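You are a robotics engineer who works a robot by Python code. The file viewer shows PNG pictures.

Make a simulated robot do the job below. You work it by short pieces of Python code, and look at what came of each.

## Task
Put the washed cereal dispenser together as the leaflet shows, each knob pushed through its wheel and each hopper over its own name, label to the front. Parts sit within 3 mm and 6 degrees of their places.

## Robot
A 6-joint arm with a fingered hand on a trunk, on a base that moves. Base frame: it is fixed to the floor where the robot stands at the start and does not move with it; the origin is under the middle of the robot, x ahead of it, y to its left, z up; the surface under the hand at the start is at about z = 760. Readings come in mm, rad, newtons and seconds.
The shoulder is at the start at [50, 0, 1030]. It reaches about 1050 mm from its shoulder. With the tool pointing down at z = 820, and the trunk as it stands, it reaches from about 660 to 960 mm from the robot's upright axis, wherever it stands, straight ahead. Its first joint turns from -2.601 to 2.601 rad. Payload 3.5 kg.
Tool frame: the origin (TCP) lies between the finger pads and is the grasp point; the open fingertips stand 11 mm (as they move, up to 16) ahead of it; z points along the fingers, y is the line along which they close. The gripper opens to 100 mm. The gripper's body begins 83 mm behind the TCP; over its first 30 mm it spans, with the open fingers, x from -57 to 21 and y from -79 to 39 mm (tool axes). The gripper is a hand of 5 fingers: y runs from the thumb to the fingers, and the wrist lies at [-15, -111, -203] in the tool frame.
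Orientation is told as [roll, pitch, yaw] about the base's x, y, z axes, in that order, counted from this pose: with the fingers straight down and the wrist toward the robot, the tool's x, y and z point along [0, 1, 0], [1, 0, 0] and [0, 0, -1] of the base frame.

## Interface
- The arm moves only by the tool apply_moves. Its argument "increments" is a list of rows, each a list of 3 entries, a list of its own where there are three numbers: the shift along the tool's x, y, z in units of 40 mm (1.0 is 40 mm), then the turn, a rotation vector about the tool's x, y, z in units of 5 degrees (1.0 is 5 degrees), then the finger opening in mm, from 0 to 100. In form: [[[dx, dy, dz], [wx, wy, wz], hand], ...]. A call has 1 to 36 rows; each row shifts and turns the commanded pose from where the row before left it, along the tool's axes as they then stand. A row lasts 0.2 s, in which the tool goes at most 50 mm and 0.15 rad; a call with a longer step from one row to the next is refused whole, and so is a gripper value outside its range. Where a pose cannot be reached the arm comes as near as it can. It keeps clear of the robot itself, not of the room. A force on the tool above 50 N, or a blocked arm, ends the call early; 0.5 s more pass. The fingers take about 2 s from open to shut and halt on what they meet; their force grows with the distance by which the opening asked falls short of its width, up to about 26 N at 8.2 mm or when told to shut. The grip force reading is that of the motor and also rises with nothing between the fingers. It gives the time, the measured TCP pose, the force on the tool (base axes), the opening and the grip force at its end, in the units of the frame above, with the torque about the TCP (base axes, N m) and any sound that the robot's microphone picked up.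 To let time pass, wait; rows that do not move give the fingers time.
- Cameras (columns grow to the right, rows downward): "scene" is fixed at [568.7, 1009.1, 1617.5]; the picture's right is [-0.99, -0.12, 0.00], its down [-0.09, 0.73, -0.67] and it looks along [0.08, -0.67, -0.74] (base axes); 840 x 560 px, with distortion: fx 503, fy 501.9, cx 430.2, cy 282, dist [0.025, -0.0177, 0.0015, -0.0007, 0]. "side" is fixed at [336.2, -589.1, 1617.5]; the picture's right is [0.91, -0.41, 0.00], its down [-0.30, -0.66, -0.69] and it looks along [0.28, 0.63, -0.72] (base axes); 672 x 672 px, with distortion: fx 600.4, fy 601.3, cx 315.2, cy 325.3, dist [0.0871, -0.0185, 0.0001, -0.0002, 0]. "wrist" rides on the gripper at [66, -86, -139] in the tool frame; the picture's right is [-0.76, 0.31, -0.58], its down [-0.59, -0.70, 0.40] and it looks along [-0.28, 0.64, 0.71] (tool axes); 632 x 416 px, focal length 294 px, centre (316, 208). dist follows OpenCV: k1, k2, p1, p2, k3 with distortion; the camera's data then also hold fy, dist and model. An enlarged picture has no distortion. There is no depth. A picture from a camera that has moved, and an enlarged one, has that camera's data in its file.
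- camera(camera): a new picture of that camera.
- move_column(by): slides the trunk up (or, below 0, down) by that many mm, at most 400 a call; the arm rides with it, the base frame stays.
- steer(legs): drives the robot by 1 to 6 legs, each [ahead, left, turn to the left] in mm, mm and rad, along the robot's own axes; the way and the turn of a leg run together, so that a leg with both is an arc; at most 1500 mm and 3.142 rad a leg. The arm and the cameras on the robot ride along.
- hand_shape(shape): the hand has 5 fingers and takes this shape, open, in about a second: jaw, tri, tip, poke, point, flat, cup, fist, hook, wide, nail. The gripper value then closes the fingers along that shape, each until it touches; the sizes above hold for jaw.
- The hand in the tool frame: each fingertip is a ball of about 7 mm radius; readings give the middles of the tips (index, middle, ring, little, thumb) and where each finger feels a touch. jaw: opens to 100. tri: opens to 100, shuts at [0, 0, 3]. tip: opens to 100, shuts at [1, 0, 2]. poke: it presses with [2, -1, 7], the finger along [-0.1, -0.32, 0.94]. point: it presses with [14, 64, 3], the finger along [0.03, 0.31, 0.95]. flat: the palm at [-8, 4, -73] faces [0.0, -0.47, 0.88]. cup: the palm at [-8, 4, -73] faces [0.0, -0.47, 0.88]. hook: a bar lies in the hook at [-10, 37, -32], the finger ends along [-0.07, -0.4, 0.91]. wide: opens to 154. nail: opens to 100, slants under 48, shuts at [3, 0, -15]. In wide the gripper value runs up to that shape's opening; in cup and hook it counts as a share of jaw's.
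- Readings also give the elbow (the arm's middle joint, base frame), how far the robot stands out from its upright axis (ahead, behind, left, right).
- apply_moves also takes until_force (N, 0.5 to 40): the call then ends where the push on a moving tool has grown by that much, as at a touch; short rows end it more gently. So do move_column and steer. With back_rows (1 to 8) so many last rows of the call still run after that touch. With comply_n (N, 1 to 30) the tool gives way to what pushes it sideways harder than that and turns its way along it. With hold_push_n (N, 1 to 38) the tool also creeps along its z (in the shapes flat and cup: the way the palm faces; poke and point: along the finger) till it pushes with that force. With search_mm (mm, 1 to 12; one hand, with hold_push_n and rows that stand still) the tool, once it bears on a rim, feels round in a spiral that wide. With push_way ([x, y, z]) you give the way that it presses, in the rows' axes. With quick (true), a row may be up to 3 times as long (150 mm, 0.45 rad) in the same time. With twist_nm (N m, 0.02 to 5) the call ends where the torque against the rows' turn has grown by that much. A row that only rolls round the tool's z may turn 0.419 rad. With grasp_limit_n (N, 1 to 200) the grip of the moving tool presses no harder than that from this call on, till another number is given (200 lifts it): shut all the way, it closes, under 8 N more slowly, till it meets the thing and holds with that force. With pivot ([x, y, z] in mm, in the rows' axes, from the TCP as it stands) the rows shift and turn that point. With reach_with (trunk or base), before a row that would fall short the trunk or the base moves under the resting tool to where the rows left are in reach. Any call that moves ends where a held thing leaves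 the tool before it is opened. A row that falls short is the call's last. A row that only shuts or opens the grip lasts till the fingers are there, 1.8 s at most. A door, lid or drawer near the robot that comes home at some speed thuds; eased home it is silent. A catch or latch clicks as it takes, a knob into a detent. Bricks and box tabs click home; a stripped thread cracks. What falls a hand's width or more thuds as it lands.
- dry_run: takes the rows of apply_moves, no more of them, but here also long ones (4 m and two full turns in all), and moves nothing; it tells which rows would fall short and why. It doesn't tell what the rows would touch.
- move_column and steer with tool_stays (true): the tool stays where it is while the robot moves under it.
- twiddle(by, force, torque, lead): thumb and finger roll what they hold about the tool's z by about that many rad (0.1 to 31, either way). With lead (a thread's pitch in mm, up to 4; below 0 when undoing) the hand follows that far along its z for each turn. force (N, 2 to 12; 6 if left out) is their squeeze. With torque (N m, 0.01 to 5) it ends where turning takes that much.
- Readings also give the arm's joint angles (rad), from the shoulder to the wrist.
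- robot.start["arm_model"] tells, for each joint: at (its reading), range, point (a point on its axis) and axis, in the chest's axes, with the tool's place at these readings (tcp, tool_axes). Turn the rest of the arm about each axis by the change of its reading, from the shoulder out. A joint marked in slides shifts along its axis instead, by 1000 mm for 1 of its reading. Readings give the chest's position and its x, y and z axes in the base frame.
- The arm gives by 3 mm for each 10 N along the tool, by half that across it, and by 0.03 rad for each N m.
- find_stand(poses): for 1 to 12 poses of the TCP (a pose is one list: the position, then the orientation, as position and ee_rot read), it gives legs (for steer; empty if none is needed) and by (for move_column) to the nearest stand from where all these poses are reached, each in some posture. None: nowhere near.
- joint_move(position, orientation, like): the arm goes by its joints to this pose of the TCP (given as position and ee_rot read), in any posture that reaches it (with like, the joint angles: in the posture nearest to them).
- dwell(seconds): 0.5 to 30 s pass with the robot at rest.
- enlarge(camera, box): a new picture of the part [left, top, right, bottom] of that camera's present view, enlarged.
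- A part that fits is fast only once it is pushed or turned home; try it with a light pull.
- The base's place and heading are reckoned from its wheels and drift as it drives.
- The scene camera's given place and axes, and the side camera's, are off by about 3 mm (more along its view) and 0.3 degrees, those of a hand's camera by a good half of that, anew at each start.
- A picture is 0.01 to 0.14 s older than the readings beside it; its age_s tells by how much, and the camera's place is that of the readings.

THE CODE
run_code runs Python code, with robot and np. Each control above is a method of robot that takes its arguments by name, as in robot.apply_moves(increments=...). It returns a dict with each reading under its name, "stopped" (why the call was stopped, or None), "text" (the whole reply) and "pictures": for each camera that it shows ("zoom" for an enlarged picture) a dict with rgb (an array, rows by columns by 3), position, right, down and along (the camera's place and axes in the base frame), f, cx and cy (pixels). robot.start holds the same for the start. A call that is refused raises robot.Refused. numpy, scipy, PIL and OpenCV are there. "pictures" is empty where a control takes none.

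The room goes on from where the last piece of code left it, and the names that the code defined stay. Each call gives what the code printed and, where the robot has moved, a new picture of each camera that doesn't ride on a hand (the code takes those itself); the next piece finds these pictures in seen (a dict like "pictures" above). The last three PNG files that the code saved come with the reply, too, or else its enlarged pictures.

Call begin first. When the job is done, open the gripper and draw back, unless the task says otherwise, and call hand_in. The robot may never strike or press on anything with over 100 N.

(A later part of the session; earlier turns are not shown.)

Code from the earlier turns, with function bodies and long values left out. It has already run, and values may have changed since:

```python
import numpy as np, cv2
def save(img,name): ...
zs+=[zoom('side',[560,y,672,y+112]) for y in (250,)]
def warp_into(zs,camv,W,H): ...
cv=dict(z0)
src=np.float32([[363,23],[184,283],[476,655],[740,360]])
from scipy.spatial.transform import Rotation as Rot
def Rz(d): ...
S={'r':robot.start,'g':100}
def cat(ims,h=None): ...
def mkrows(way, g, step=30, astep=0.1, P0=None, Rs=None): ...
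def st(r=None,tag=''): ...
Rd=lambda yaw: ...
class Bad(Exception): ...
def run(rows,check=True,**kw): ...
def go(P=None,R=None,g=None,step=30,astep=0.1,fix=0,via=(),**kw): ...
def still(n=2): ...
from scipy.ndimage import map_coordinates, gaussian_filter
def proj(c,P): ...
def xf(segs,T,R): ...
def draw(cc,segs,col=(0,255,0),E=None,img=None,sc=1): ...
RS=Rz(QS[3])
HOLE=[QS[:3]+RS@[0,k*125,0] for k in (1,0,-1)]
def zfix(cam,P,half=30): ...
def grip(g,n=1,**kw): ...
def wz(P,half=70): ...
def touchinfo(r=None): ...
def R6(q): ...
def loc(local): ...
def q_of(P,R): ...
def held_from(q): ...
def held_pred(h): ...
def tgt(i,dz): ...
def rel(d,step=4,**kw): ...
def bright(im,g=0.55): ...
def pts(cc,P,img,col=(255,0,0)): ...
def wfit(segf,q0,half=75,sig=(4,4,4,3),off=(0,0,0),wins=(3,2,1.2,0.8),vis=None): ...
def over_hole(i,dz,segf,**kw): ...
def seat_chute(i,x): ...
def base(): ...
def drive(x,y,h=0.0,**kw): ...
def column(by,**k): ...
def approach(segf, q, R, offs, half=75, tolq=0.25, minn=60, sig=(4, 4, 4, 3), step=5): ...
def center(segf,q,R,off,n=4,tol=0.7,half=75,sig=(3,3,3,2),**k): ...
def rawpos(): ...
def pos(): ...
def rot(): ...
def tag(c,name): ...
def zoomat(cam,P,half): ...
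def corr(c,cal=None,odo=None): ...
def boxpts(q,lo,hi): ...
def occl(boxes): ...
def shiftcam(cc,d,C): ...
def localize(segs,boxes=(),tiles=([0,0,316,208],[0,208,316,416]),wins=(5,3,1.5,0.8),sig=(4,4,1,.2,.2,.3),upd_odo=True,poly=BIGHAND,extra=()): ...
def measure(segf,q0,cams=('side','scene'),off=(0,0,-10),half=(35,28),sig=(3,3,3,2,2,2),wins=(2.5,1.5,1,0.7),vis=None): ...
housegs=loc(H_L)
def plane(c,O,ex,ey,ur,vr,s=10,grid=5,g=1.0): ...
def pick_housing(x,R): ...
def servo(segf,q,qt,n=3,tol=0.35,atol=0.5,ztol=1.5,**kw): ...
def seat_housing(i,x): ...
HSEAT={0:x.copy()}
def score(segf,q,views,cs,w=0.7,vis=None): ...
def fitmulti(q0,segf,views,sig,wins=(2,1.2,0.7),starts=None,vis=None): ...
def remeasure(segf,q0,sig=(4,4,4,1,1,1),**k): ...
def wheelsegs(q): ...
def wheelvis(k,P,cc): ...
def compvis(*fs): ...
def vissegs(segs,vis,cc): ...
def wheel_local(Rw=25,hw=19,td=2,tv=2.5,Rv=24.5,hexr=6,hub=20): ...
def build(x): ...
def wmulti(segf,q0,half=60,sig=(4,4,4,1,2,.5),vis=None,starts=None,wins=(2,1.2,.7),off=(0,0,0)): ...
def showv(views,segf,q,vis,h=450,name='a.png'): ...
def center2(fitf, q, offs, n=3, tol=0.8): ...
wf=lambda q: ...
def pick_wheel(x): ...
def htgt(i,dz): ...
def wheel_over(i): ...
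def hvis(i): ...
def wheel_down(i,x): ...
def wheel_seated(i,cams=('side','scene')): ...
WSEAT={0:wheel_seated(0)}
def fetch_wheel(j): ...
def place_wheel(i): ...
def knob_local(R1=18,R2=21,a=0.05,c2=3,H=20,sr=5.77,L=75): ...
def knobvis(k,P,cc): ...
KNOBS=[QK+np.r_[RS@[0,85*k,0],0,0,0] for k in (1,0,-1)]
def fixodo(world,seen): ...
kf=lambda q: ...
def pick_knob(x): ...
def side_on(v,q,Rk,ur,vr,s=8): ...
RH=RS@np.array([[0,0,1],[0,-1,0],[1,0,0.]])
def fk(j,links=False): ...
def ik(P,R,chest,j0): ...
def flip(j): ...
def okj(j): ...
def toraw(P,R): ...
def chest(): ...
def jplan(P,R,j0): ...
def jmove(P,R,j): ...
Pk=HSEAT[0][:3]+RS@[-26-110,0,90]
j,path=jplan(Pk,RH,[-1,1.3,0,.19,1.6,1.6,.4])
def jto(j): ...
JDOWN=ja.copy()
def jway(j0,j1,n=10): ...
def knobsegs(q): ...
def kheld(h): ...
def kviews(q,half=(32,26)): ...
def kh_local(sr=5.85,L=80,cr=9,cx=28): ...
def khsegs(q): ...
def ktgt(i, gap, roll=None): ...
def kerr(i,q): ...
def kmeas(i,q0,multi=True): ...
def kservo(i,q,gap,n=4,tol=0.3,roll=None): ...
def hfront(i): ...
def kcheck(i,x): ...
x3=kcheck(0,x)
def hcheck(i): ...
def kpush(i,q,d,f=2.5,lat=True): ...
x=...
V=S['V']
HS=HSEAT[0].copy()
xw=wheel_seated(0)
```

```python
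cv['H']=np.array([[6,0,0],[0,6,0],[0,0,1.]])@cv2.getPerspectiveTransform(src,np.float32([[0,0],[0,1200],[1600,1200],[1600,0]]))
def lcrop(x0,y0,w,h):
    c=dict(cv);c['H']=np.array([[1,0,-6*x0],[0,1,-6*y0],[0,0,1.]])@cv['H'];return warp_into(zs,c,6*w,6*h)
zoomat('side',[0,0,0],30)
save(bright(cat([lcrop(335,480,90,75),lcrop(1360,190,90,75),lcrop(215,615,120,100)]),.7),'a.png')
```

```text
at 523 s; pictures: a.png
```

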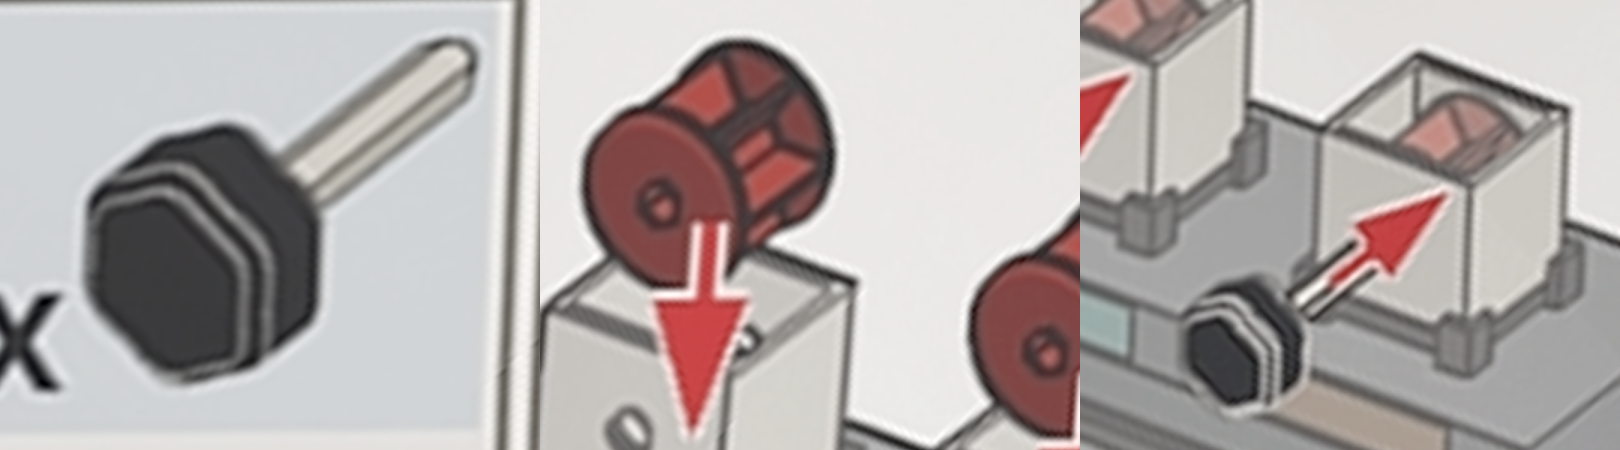

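```python
def kroll(q,a):
    qt=q.copy();qt[4]+=a
    h=held_from(q);ax=R6(q)[:,0];dR=Rot.from_rotvec(ax*np.radians(a)).as_matrix()
    P=q[:3]+dR@(pos()-q[:3])
    run(mkrows([(P,dR@rot())],S['g'],astep=0.03),until_force=4);still(1)
    return qt
def wheel_roll(i):
    import io,contextlib
    with contextlib.redirect_stdout(io.StringIO()): xw=wheel_seated(i)
    return xw
def align_wheel(i,x):
    xw=wheel_roll(i);w0=xw[4];print('wheel',w0)
    if abs(w0)>2:
        sg=-np.sign(w0)
        a=sg*7+w0-x[4]   # take up most of the play first
        if a*sg>1: x=kroll(x,a)
        for n in range(6):
            xw=wheel_roll(i);print('knob',round(x[4],1),'wheel',xw-htgt(i,0),hcheck(i),S['r']['wrist_force'])
            if xw[4]*sg>-1.3: break
            x=kroll(x,sg*min(4.5,max(1.5,abs(xw[4]))))
    x=kroll(x,-x[4]);x=kmeas(i,x);xw=wheel_roll(i);print('end',kerr(i,x),'wheel',xw-htgt(i,0),hcheck(i))
    return x
x=align_wheel(0,x)
showv(S['V'],wheelsegs,wheel_roll(0),hvis(0),h=350)
```

```text
wheel -7.2102657506702865
knob -0.2 wheel [  0.72   0.01 -26.5    0.06   2.03   0.07] [-0.41 -0.61  0.31  0.48 -0.02  0.78] [-0.1, 0.4, -1.2]
end [56.79 -0.53  0.74 -0.04  0.06  0.61] wheel [  1.14   0.07 -26.5    0.16   3.47   0.1 ] [-0.03 -0.62  0.44  0.49 -0.02  1.13]
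at 525 s; pictures: scene, side, a.png
```

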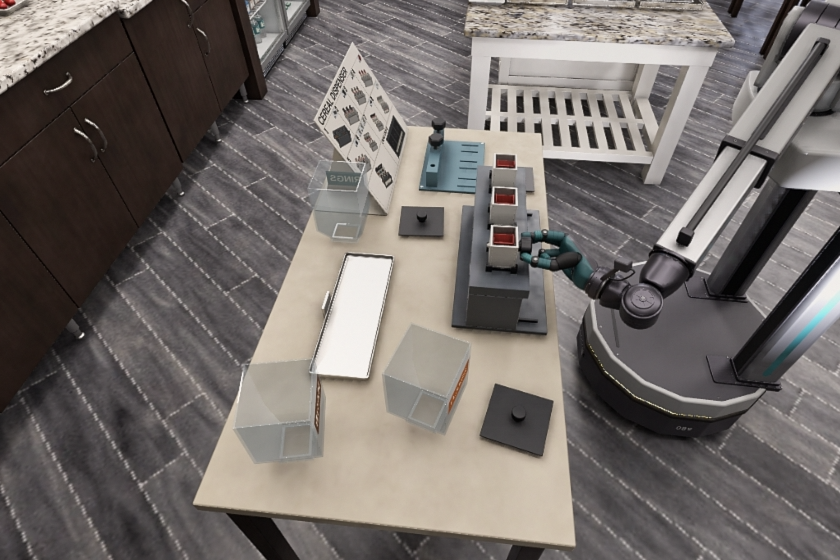

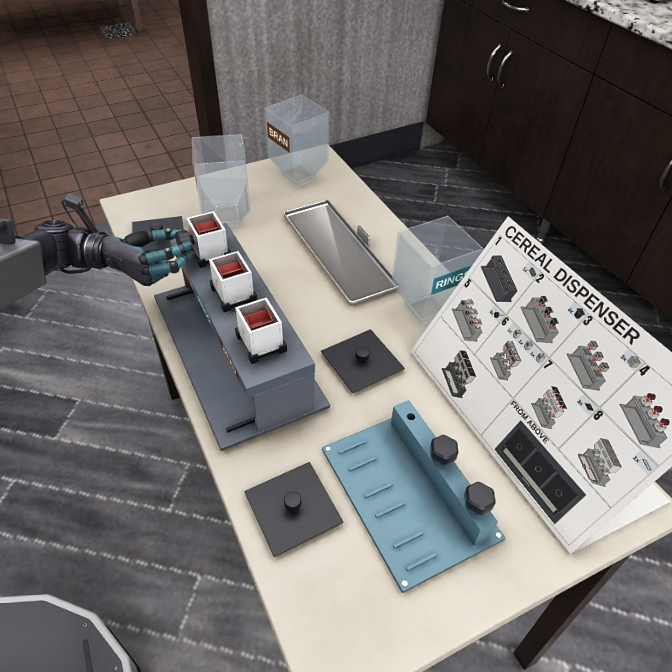

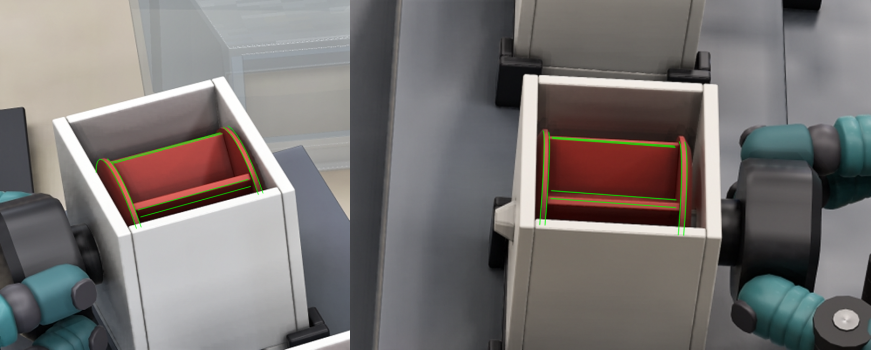

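```python
def krelease(i,x):
    R=Rz(HSEAT[i][3])
    for g in (34,38,44,56): grip(g,1)
    still(2);rel(R@[-25,0,0],step=4);rel(R@[-45,0,0],step=15)
    HSEAT[i]=measure(housegs,HSEAT[i],wins=(2,1.2,.7));print('housing',HSEAT[i]-tgt(i,0));HSEAT[i][4:]=0
    x=kmeas(i,x);V=S['V'];print('knob',kerr(i,x),S['sc'][:3]);xw=wheel_seated(i);print('wheel',xw-htgt(i,0))
    save(cat([draw(corr(v),vissegs(khsegs(x),S['vis'],corr(v))) for v in V]+[draw(corr(S['V'][1]),vissegs(wheelsegs(xw),hvis(i),corr(S['V'][1])))],400),'a.png')
    return x
rel([0,0,-0.6]);KSEAT={0:krelease(0,x)}
```

```text
housing [-0.06 -0.39 65.87  0.26 -0.02 -0.01]
knob [57.76 -0.63 -0.77 -0.6   0.08  0.46] [63, 63, 63]
roll scores [(1, 52), (0, 44), (2, 43), (7, 39), (6, 34)]
wheel [  1.42   0.17 -26.67  -0.04   0.82   0.04]
at 532 s; pictures: scene, side, a.png
```

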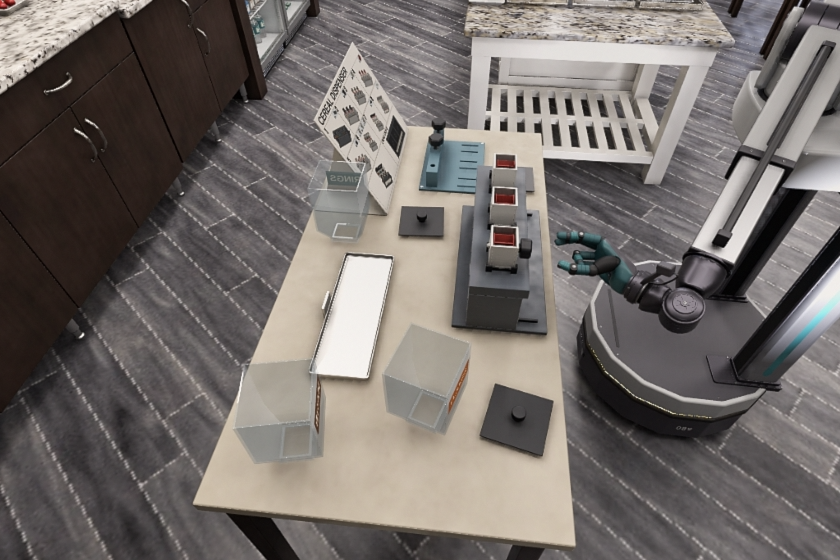

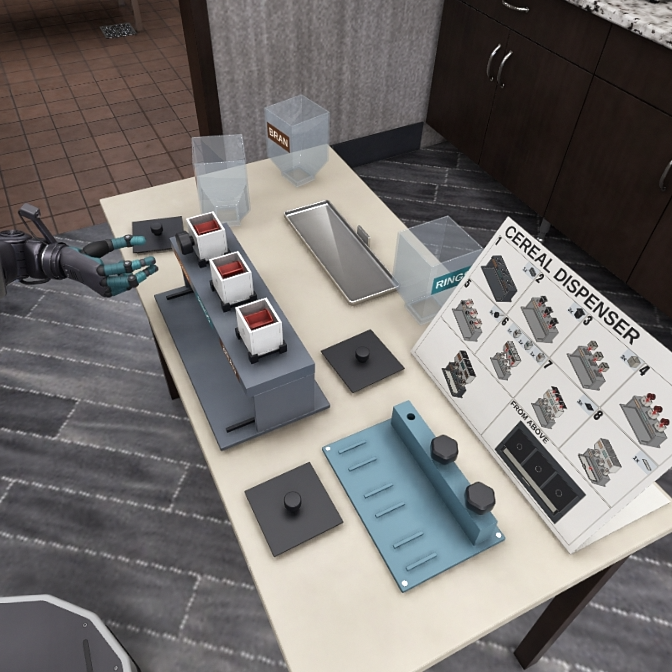

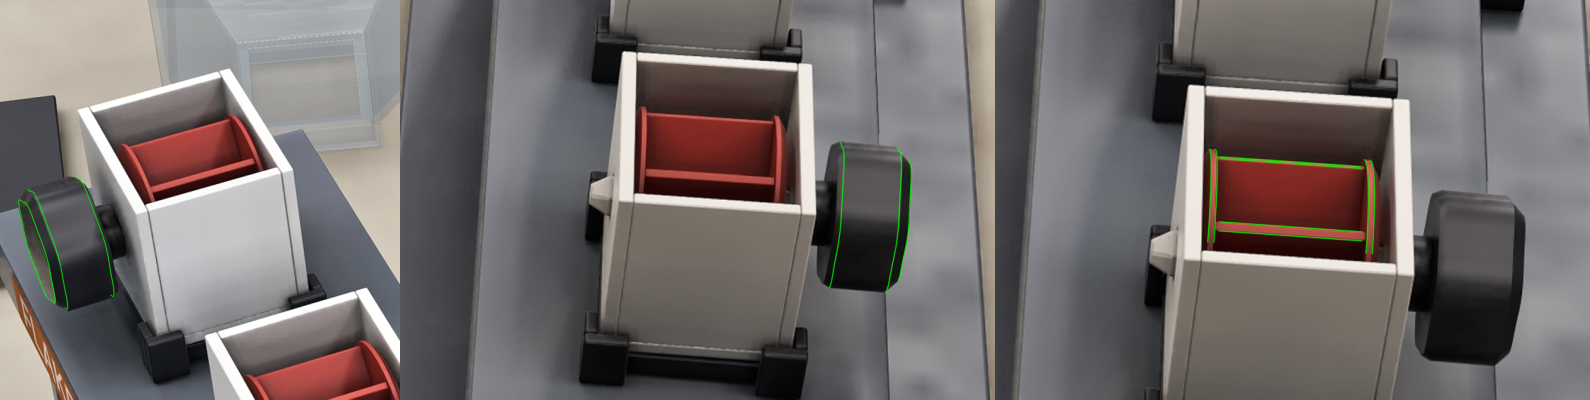

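```python
w=wz(HOLE[0]+[-27,0,6],28);save(bright(w['rgb'],.5),'b.png')
JH=j.copy()
def to_down():
    go(Pk,RH,via=[(np.r_[pos()[:2],1040],None)])
    jc=np.array(S['r']['joint angles'])
    run(mkrows(jway(jc,JDOWN,16),S['g'],step=30,astep=.1));st();print(S['r']['joint angles'])
def to_level():
    go([560,-120,1120],Rd(-28.4),via=[(np.r_[pos()[:2]-[30,0],1070],None)])
    jc=np.array(S['r']['joint angles'])
    run(mkrows(jway(jc,JH,16),S['g'],step=30,astep=.1));st();print(S['r']['joint angles'],touchinfo()[-1])
to_down()
def fetch_knob(k):
    q=KNOBS[k]
    go([q[0]-40,q[1],1030],Rd(q[3]-30),g=58);go(q[:3]+[0,0,60],step=20,fix=1)
    x=wmulti(knobsegs,q,half=50,vis=knobvis,sig=(6,6,3,2,.5,.5),wins=(4,2,1.2,.7));print(x,S['wq'],S['sc'])
    if S['sc'][0]<60: showv([S['w']],knobsegs,x,knobvis);raise Bad('fit')
    h=pick_knob(x);showv([S['w']],knobsegs,held_pred(h),knobvis,h=300);return h
HELD=fetch_knob(1)
```

```text
p [560.1, -117.0, 1116.4] e [  0.1   0.1 -28.5] F [0.0, 0.3, -0.7] op 55.5 gf 0.1 stop None
[-0.122, 1.789, 0.0, 0.093, -0.377, -1.264, 0.648]
[ 712.37 -227.23  854.35    1.66   -0.05   -0.03] (84, 0.04) [81, 81, 81, 81, 81, 81, 81, 81, 81, 81, 30]
 c [-1.99 -1.21  1.13] (68, 0.06)
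 c [ 1.08  0.69 -2.01] (72, 0.06)
 c [-0.06  0.37  0.75] (67, 0.06)
 c [ 0.54  1.02 -0.46] (70, 0.06)
 p [714.1, -226.4, 845.9] e [  0.   -0.3 -28.4] F [0.5, -0.1, -0.5] op 31.4 gf 13.6 stop None
touch: [[8.2, 18.4, 3.9], [-6.5, 19.6, 3.1], -, -, [-0.1, -20.7, 2.2]]
[ 2.06  0.39 -7.05] [ 1.8  -0.21 -0.1 ] (69, 0.13)
 p [714.0, -226.6, 916.4] e [ -0.2  -0.3 -28.4] F [0.0, 0.1, -0.3] op 32.7 gf 13.7 stop None
[ 0.15  1.23 -7.84] [2.36 0.5  0.2 ] (106, 0.08)
at 564 s; pictures: scene, side, b.png, a.png
```

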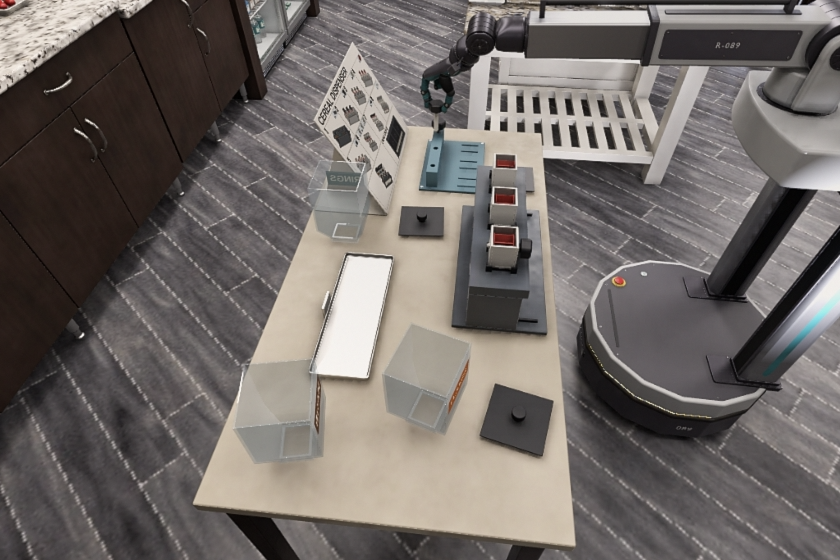

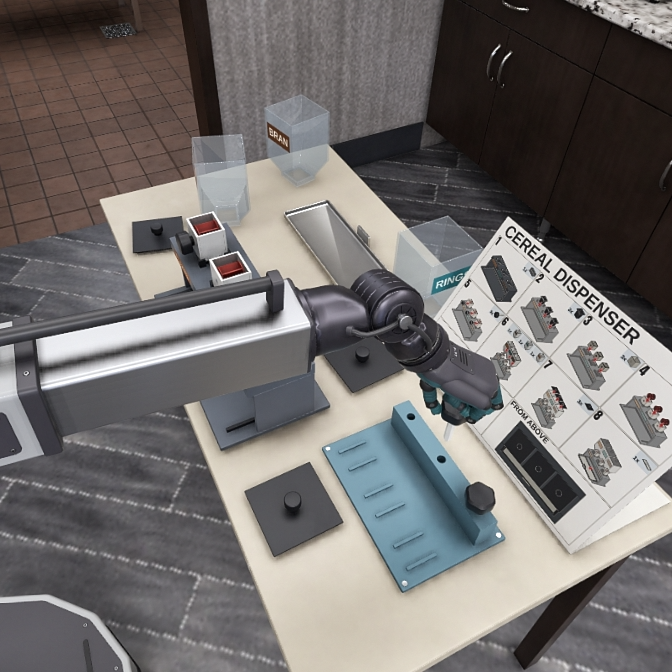

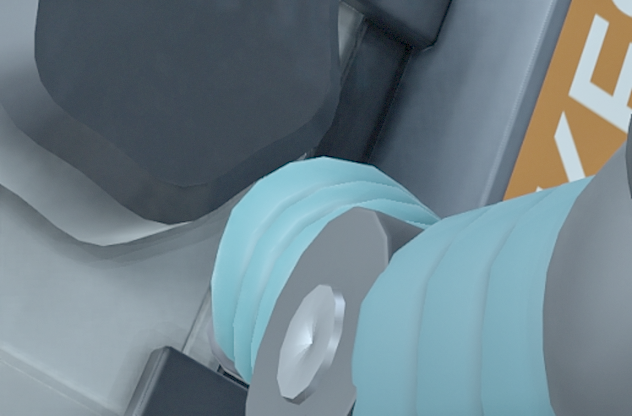

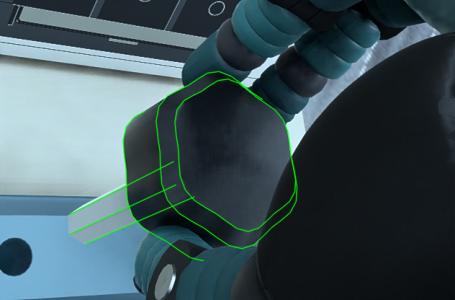

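```python
def knob_lineup(i):
    HSEAT[i]=measure(housegs,HSEAT[i],wins=(2,1.2,.7));print('housing',HSEAT[i]-tgt(i,0),S['q']);HSEAT[i][4:]=0
    P=HSEAT[i][:3]+RS@[-26-105,0,-26.5]
    go(P,RH,via=[(P+[0,0,70],RH)],step=20,fix=1)
    q0=kheld(HELD);V=kviews(q0)
    x,Es=fitmulti(q0,khsegs,V[:2],(4,4,4,1.5,2,1.5),vis=knobvis);print(kerr(i,x),S['sc'])
    if S['sc'][0]<130: showv(V,khsegs,x,knobvis);raise Bad('fit')
    x=kservo(i,x,5,roll=WSEAT[i][4]*0.4,n=5)
    return kcheck(i,x)
to_level()
x=knob_lineup(1)
```

```text
p [381.1, 281.0, 1054.3] e [ 89.4   0.  -88.3] F [-0.2, 0.1, -0.1] op 32.8 gf 9.4 stop None
[-1.089, 1.319, 0.0, 0.141, 1.614, 1.705, 0.251] touch: [[6.8, 19.9, 3.8], [-8.4, 19.3, 3.6], -, -, [-1.1, -19.7, 3.3]]
housing [ 0.3   0.04 65.97  0.16 -0.02  0.01] [(134, 0.07), (134, 0.08)]
[-28.98   2.15  -2.49   0.48  -1.12   0.83] [158, 150, 122, 117, 113, 103, 102, 99, 96, 87, 67]
 tip [-4.09 -0.63 -2.77 -0.14 -3.13  0.29] [126, 108, 99]
 tip [-5.16 -1.18 -0.04 -0.3  -3.46  0.22] [164, 163, 163]
 tip [-4.95 -0.42  0.95 -0.51 -3.7   0.16] [169, 169, 169]
 tip [-5.67 -0.84  0.91 -0.07 -2.76 -0.17] [168, 168, 168]
 tip [-4.46 -0.65 -0.15 -0.02 -2.82 -0.21] [170, 169, 169]
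cam shift [-1.13  0.75 -2.93  0.02  0.02 -0.03] 3 views [-4.47 -0.64 -0.15  0.03 -2.85 -0.21] [244, 244, 244]
at 584 s; pictures: scene, side, a.png
```

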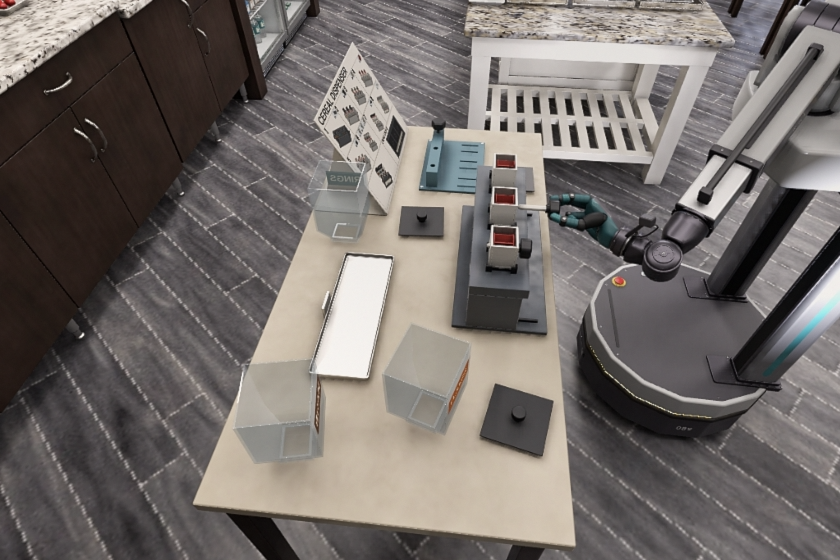

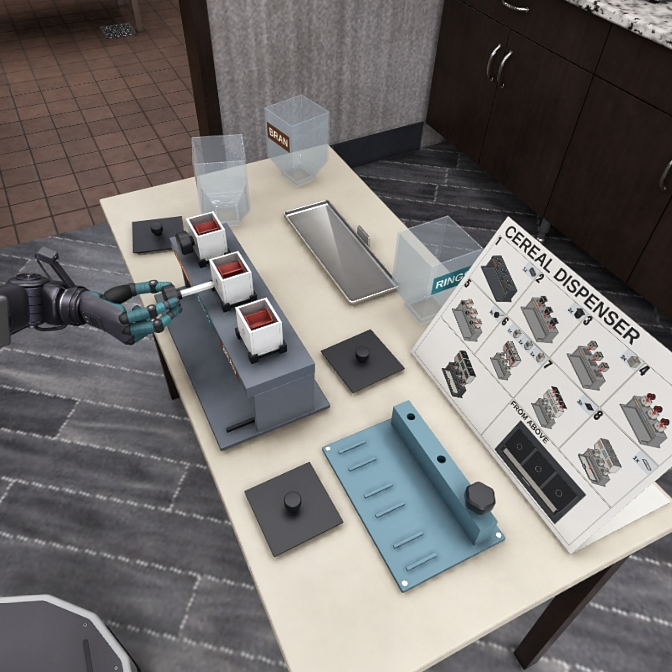

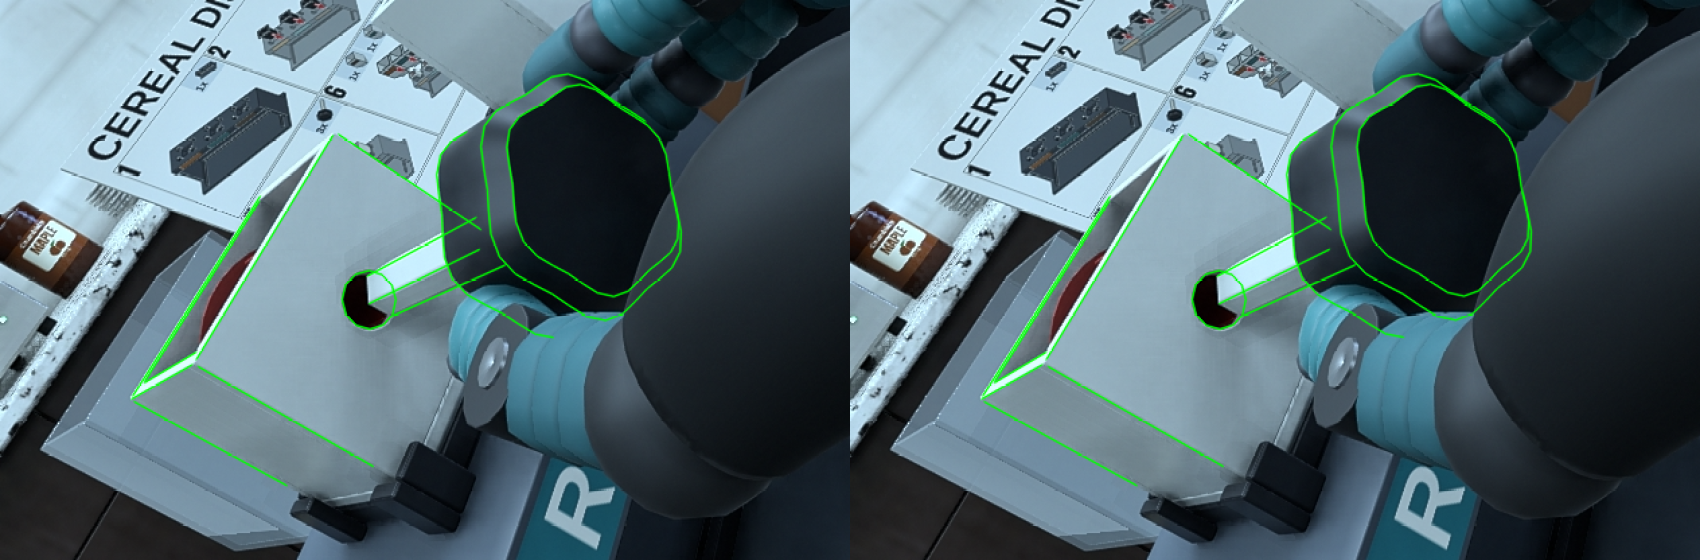

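```python
def knob_in(i,x):
    for goal in (3,11,23,35,45,51,55.5,57.3):
        d=goal-kerr(i,x)[0]
        if d<0.4: continue
        x,stp=kpush(i,x,d,f=2.5)
        if stp and goal<57: break
    showv(S['V'],khsegs,x,S['vis'],h=350)
    return x
x=knob_in(1,x)
```

```text
tip [ 1.86  0.4   0.26  0.22 -2.93 -0.18] 166 F [0.0, 0.1, -0.2] [-0.18, 0.04, -0.03] hous [ 0.    0.    0.    0.01 -0.02  0.02]  []
tip [11.43  1.21  0.06  0.09 -2.96 -0.1 ] 153 F [-0.3, -0.1, -0.4] [0.04, 0.1, -0.42] hous [ 0.26  0.24 -0.01 -0.11 -0.02  0.03]  []
tip [23.65 -0.05  0.48 -0.02 -3.01  0.03] 131 F [-0.3, 0.1, -0.3] [0.11, 0.11, -0.16] hous [ 0.25  0.23 -0.01 -0.08 -0.02  0.02]  []
tip [34.39  0.03 -0.23  0.17 -3.05  0.11] 110 F [0.4, -0.1, -0.5] [-0.11, 0.26, -0.13] hous [ 0.36  0.33 -0.01 -0.07 -0.02  0.02]  []
tip [45.02  0.76  0.06  0.23 -3.04 -0.12] 86 F [-0.9, -0.6, -0.3] [-0.2, -0.29, -0.34] hous [ 0.37  0.66 -0.01 -0.11 -0.02  0.02]  []
tip [50.68  0.8   1.09  0.4  -3.06 -0.44] 72 F [-0.7, -0.3, 0.1] [0.2, -0.18, -0.64] hous [ 0.3   0.47  0.    0.02 -0.02  0.02]  []
tip [55.32  0.22  0.09  0.25 -3.06 -0.4 ] 69 F [-0.3, 0.0, -0.6] [-0.22, 0.01, -0.05] hous [ 0.32 -0.47 -0.02  0.02 -0.02  0.01]  []
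tip [56.47 -0.91 -0.7   0.02 -3.1  -0.28] 70 F [-0.7, 0.6, 0.0] [-0.19, 0.94, 0.57] hous [ 0.38 -0.54 -0.02 -0.13 -0.01 -0.01]  []
at 603 s; pictures: scene, side, a.png
```

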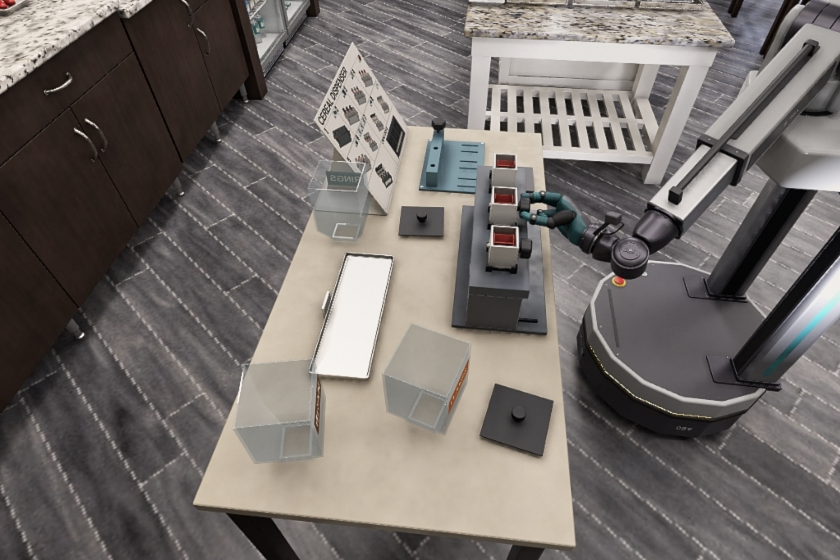

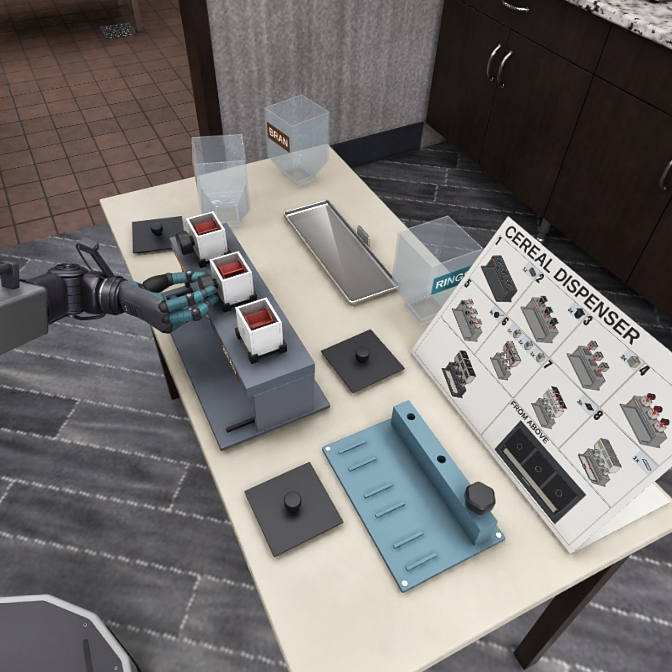

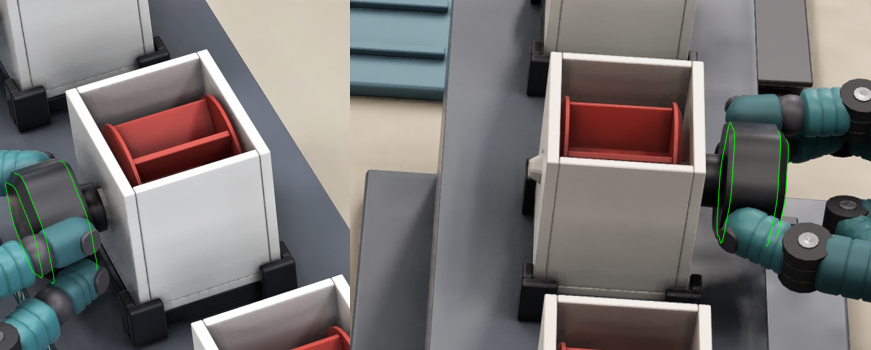

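```python
def wheel_seated(i,cams=('side','scene')):
    q=htgt(i,-26.7)
    V=[zfix(cn,HSEAT[i][:3]+[0,0,-8],28 if cn=='side' else 24) for cn in cams]
    x,Es=fitmulti(q,wheelsegs,V,(1.2,.5,.5,.6,8,.3),wins=(1.5,1,.6),vis=compvis(hvis(i),lambda k,P,cc:np.full(len(P),k<144)),starts=[(0,0,0),(1.2,0,0),(-1.2,0,0)])
    ros=np.arange(-20,20,0.5);sc=np.zeros(len(ros));wheelsegs(x);hv=hvis(i);per=[]
    for v in V:
        cc=corr(v);img=v['rgb'][...,0].astype(np.float32);s1=np.zeros(len(ros))
        for n,ro in enumerate(ros):
            for ang in (60,120):
                def line(da):
                    a=np.radians(ang+ro+da);return xf([[t,23.88*np.cos(a),23.88*np.sin(a)] for t in np.linspace(-12,12,13)],x[:3],Rz(x[3]))
                P=line(0)
                if not (hv(150,P,cc).all() and hv(150,line(4),cc).all() and hv(150,line(-4),cc).all()): continue
                f=lambda da: map_coordinates(img,proj(cc,line(da))[:,::-1].T,order=1).mean()
                s1[n]+=min(f(-1.5),f(0),f(1.5))-max(f(-4),f(4))
        per.append(ros[s1.argmax()]);sc+=s1
    x[4]=ros[sc.argmax()];print('rolls',per)
    S['V']=V;return x
x,stp=kpush(1,x,1.4)
x=align_wheel(1,x)
showv(S['V'],wheelsegs,wheel_seated(1),hvis(1),h=350)
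```

```text
tip [58.3  -0.19  0.13  0.07 -3.08 -0.46] 68 F [0.2, 0.3, 0.1] [-0.28, 0.41, 0.05] hous [ 0.4  -0.48 -0.02 -0.12 -0.02  0.02]  []
wheel -7.0
knob 0.0 wheel [  1.87  -0.06 -26.96  -0.02  -5.5    0.05] [ 0.41 -0.54 -0.02 -0.11 -0.02  0.02] [0.6, 0.4, -0.9]
knob 4.5 wheel [  1.21  -0.06 -26.96   0.07  -6.5    0.03] [ 0.39 -0.54 -0.   -0.12 -0.01 -0.  ] [-1.4, 0.5, -0.3]
knob 9.0 wheel [  0.44  -0.02 -26.8    0.08  -7.    -0.01] [ 0.29 -0.55 -0.02 -0.13 -0.   -0.11] [-0.1, 1.3, 1.0]
knob 13.5 wheel [ -0.93   0.   -26.78   0.09  -7.    -0.05] [ 0.33 -0.43 -0.03 -0.12 -0.02 -0.05] [-0.9, -0.2, 1.2]
knob 18.0 wheel [ -0.97  -0.01 -26.8   -0.09  -7.    -0.04] [-0.75 -0.59  0.41 -0.14 -0.01 -1.14] [0.8, -0.2, 1.1]
knob 22.5 wheel [ -1.63   0.02 -26.66  -0.06  -7.5   -0.06] [-1.08 -0.58  0.55 -0.15 -0.03 -1.47] [-0.6, -0.5, 1.4]
end [57.27  0.61 -0.98  0.07 -0.02 -0.56] wheel [ -1.46  -0.01 -26.79   0.05 -10.    -0.05] [-0.56  0.49  0.3  -0.   -0.02 -0.85]
rolls [np.float64(-10.0), np.float64(-10.0)]
at 632 s; pictures: scene, side, a.png
```

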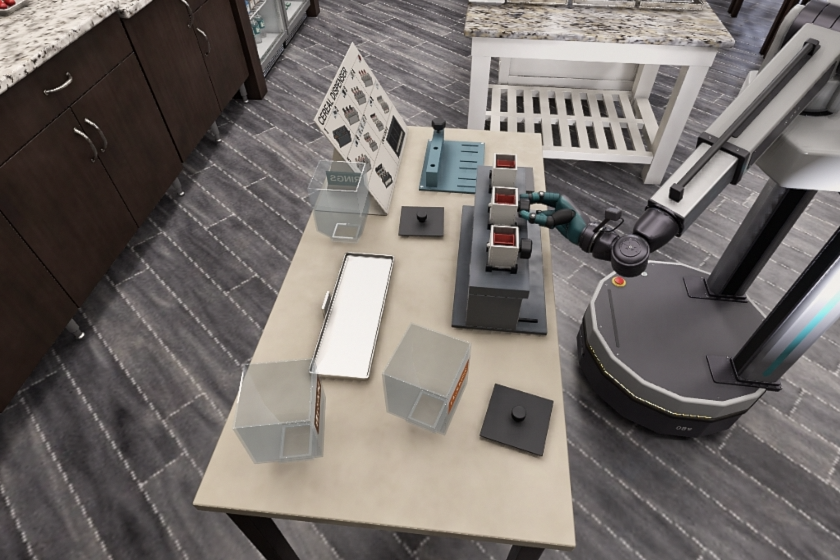

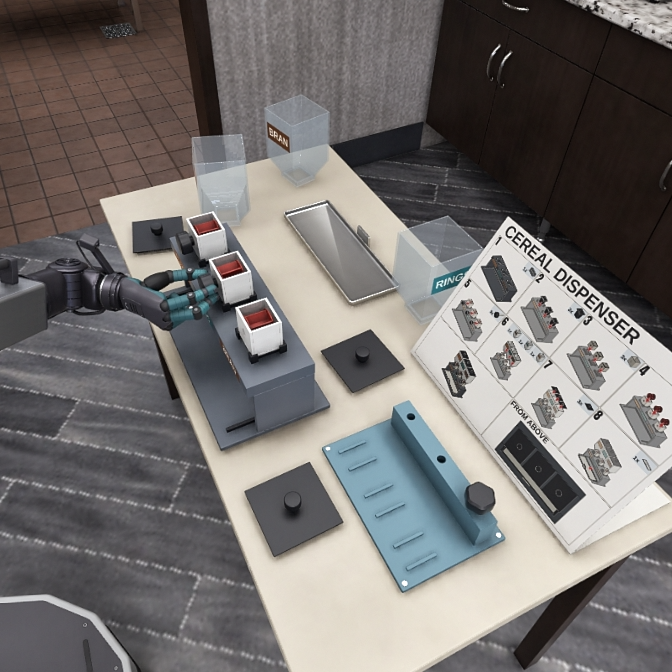

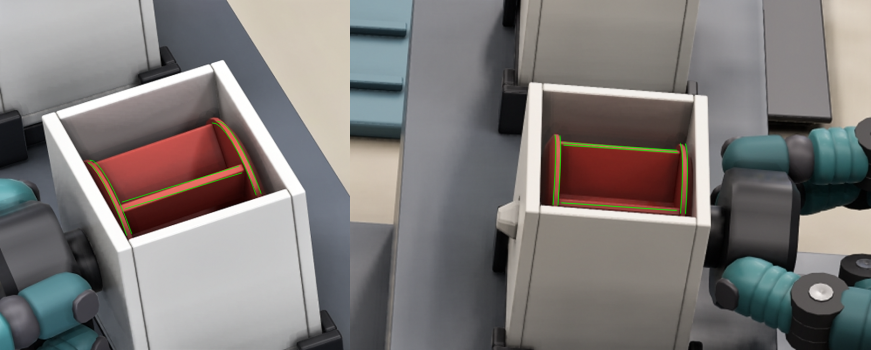

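```python
def kstate(i,x):
    r=still(3);x=kmeas(i,x,multi=False);xw=wheel_roll(i);print('knob',kerr(i,x),'wheel',(xw-htgt(i,0))[[0,1,2,4]],'hous',hcheck(i),r.get('mean force'));return x,xw
rel([0,-0.3,1.2]);x[:3]+=[0,-.3,1.2];x,xw=kstate(1,x)
x=kroll(x,4);x,xw=kstate(1,x)
x=kroll(x,4);x,xw=kstate(1,x)
showv(S['V'],wheelsegs,xw,hvis(1),h=250)
```

```text
knob [57.17  0.42 -0.24  0.12 -0.05 -0.64] wheel [ -0.3   -0.01 -26.99  -8.5 ] hous [ 0.32  0.36 -0.   -0.05 -0.01  0.01] [-0.06, -0.04, -0.64]
knob [57.48  0.37 -0.33  0.23  3.95 -0.66] wheel [ -0.35  -0.   -26.89  -8.5 ] hous [ 0.27  0.35 -0.03 -0.01 -0.01 -0.04] [-0.05, 0.64, 0.35]
knob [57.33  0.6  -0.52  0.28  7.93 -0.43] wheel [ -0.72   0.   -26.82  -8.  ] hous [ 0.28  0.51 -0.    0.04 -0.01  0.01] [0.57, -0.2, -0.52]
at 638 s; pictures: scene, side, a.png
```

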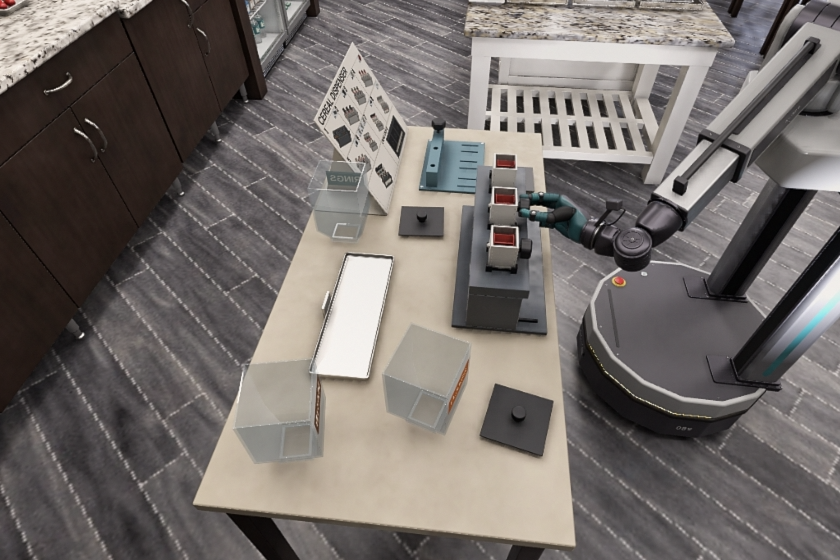

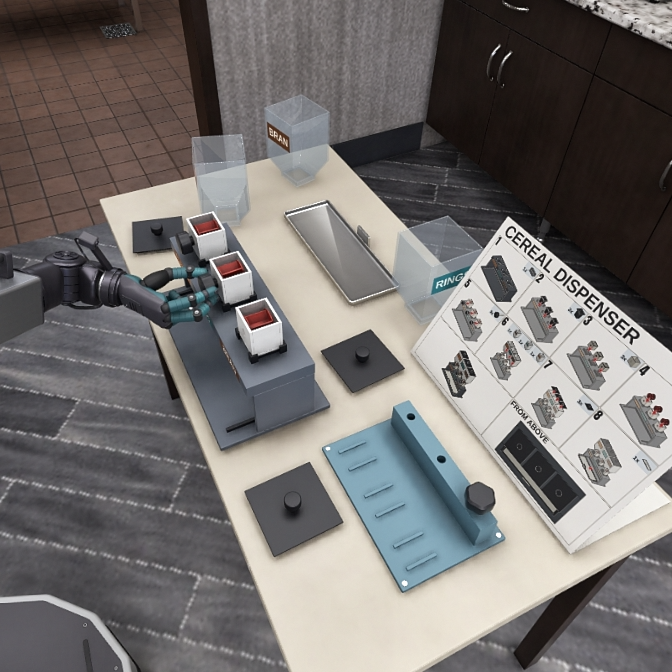

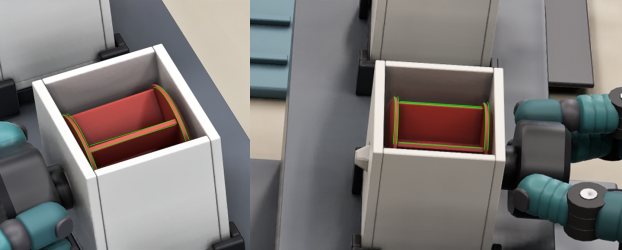

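```python
x=kroll(x,-12);x,xw=kstate(1,x)
rel([0,0,0.9]);x[:3]+=[0,0,.9];x,xw=kstate(1,x)
for n in range(3):
    if xw[4]>-2.5: break
    x=kroll(x,4);x,xw=kstate(1,x)
showv(S['V'],wheelsegs,xw,hvis(1),h=250)
```

```text
knob [57.18  0.92 -0.37  0.38 -4.16 -0.65] wheel [ -0.76   0.01 -26.88  -9.5 ] hous [ 0.29  0.62 -0.03 -0.05 -0.03  0.  ] [-0.47, -0.18, 0.12]
knob [56.65  1.52  0.84  0.42 -4.22 -0.8 ] wheel [ -0.92   0.07 -26.85 -10.5 ] hous [ 0.23  0.75  0.03 -0.13 -0.12  0.01] [0.06, -0.62, -0.43]
knob [57.71  1.26  0.98  0.39 -0.26 -0.54] wheel [  0.08   0.09 -26.79  -9.5 ] hous [ 0.31  0.62 -0.01 -0.02 -0.02  0.01] [-0.07, -0.42, -0.06]
knob [57.85  1.94  1.11  0.49  3.76 -0.42] wheel [ -0.07   0.1  -26.72 -10.  ] hous [ 0.16  0.61  0.03 -0.04 -0.01  0.09] [-0.16, -0.14, -1.12]
knob [57.24  1.49  0.07  0.3   7.78 -0.53] wheel [ -0.52   0.07 -26.79  -8.5 ] hous [ 0.09  0.65 -0.02 -0.12 -0.01 -0.01] [-0.23, -0.63, -0.16]
at 648 s; pictures: scene, side, a.png
```

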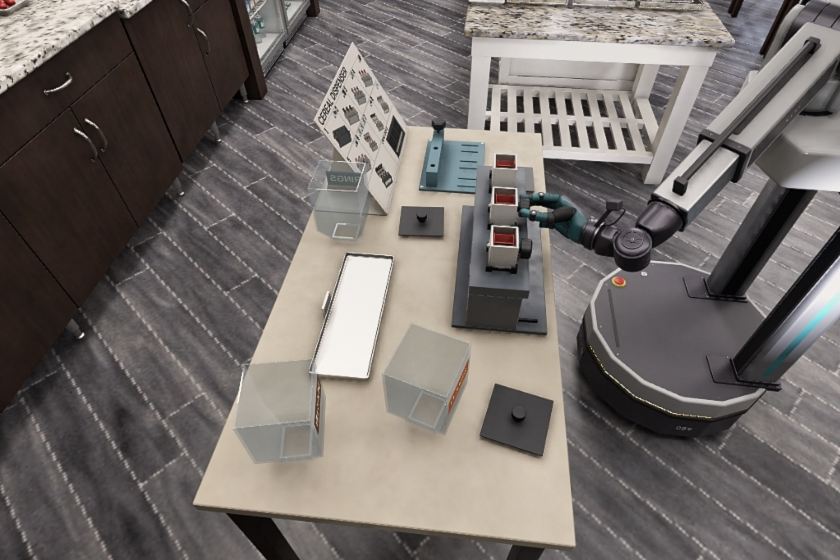

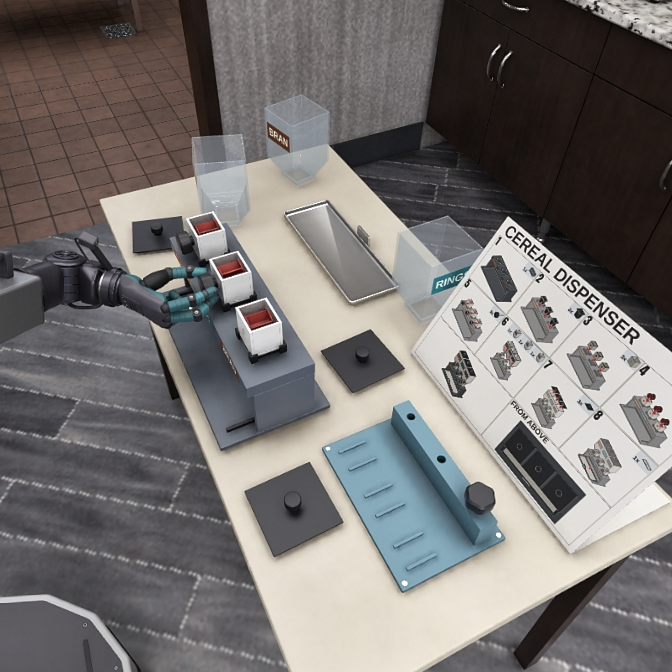

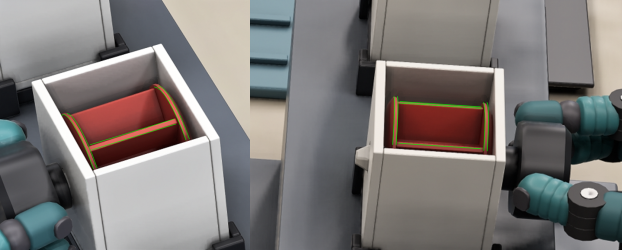

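```python
x=kroll(x,-x[4]);x=kmeas(1,x)
HSEAT[1]=HSEAT[1]+hcheck(1)*[1,1,0,1,0,0]
e=kerr(1,x);print(e)
x,stp=kpush(1,x,max(0.3,57.8-e[0]))
KSEAT[1]=krelease(1,x)
```

```text
[57.73  1.22 -0.13  0.51 -0.02 -0.28]
tip [57.8   1.19 -0.27  0.42 -0.05 -0.16] 69 F [-0.7, 0.1, -0.3] [-0.08, -0.16, -0.26] hous [ 0.06 -0.   -0.01 -0.   -0.01  0.01]  []
housing [ 0.55  0.65 65.97  0.12 -0.01  0.  ]
knob [57.81  0.43 -0.52 -0.12 -0.16 -0.55] [82, 81, 81]
rolls [np.float64(-6.0), np.float64(-5.5)]
wheel [  0.15  -0.02 -27.02  -0.04  -5.5    0.  ]
at 657 s; pictures: scene, side, a.png
```

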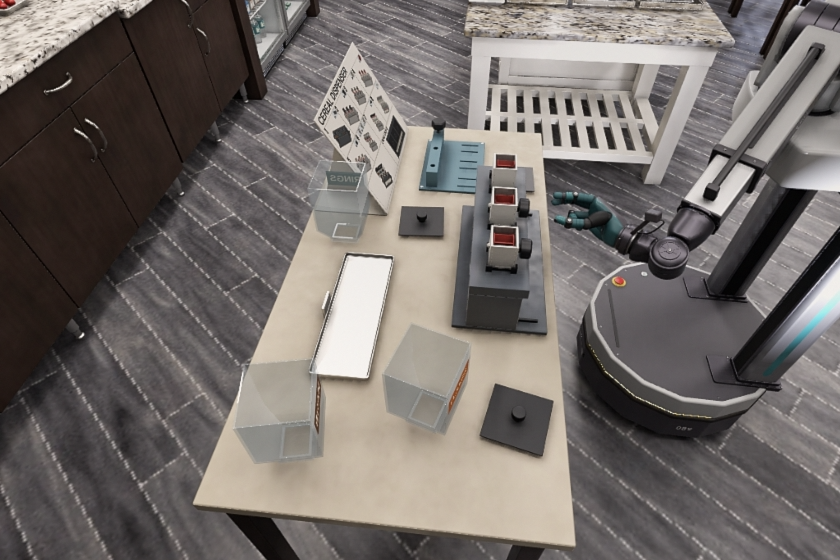

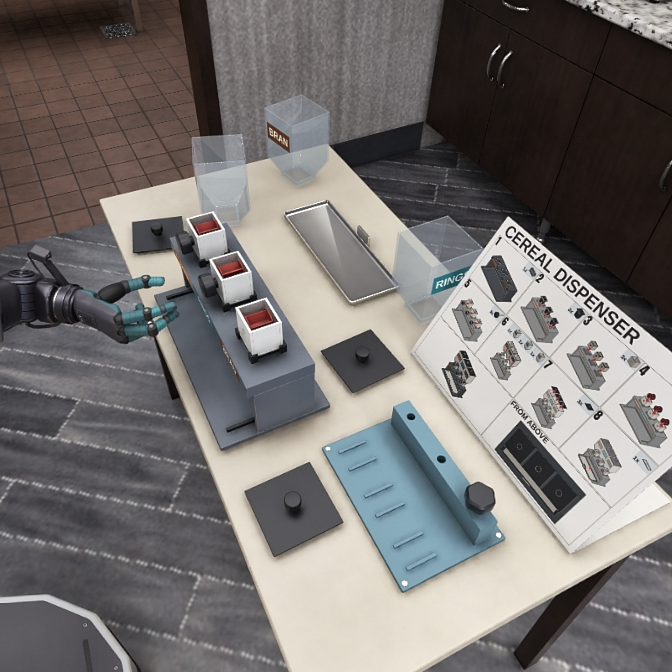

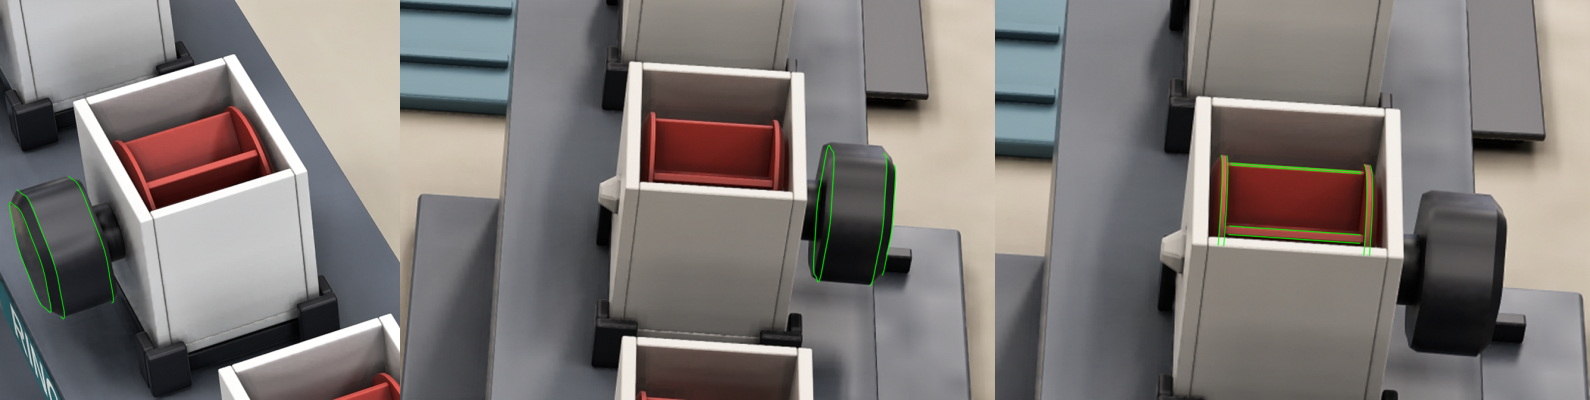

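```python
to_down()
drive(-195,-160)
Pk=Pk+[-45,-10,0]
HELD=fetch_knob(2)
```

```text
p [560.9, -117.1, 1121.9] e [  0.2  -0.2 -28.4] F [0.1, 0.3, -0.7] op 56.1 gf 0.0 stop None
[-0.124, 1.796, 0.0, 0.094, -0.375, -1.265, 0.644]
base [-192.4 -160.3   -0. ] None
[ 714.82 -312.45  854.14    1.59   -0.02   -0.09] (83, 0.04) [80, 80, 80, 80, 80, 80, 80, 80, 80, 80, 80]
 c [-2.34 -0.31  0.29] (67, 0.05)
 c [ 0.14 -0.25  1.55] (63, 0.04)
 c [-0.54 -1.05  1.68] (65, 0.05)
 c [-0.96  2.58 -1.2 ] (71, 0.06)
 p [717.1, -313.3, 847.2] e [  0.1   0.1 -28.2] F [0.4, -0.4, -0.4] op 33.5 gf 9.6 stop None
touch: [[7.4, 19.6, 3.6], [-8.4, 19.0, 4.5], -, -, [0.8, -20.0, 2.7]]
[ 2.1  -1.44 -5.71] [ 1.58 -0.28 -0.17] (70, 0.09)
 p [715.7, -311.8, 915.8] e [  0.1   0.1 -28.2] F [0.9, 0.2, -0.3] op 33.0 gf 9.5 stop None
[ 2.28  0.37 -6.74] [ 1.25 -1.09  1.1 ] (103, 0.07)
at 692 s; pictures: scene, side, a.png
```

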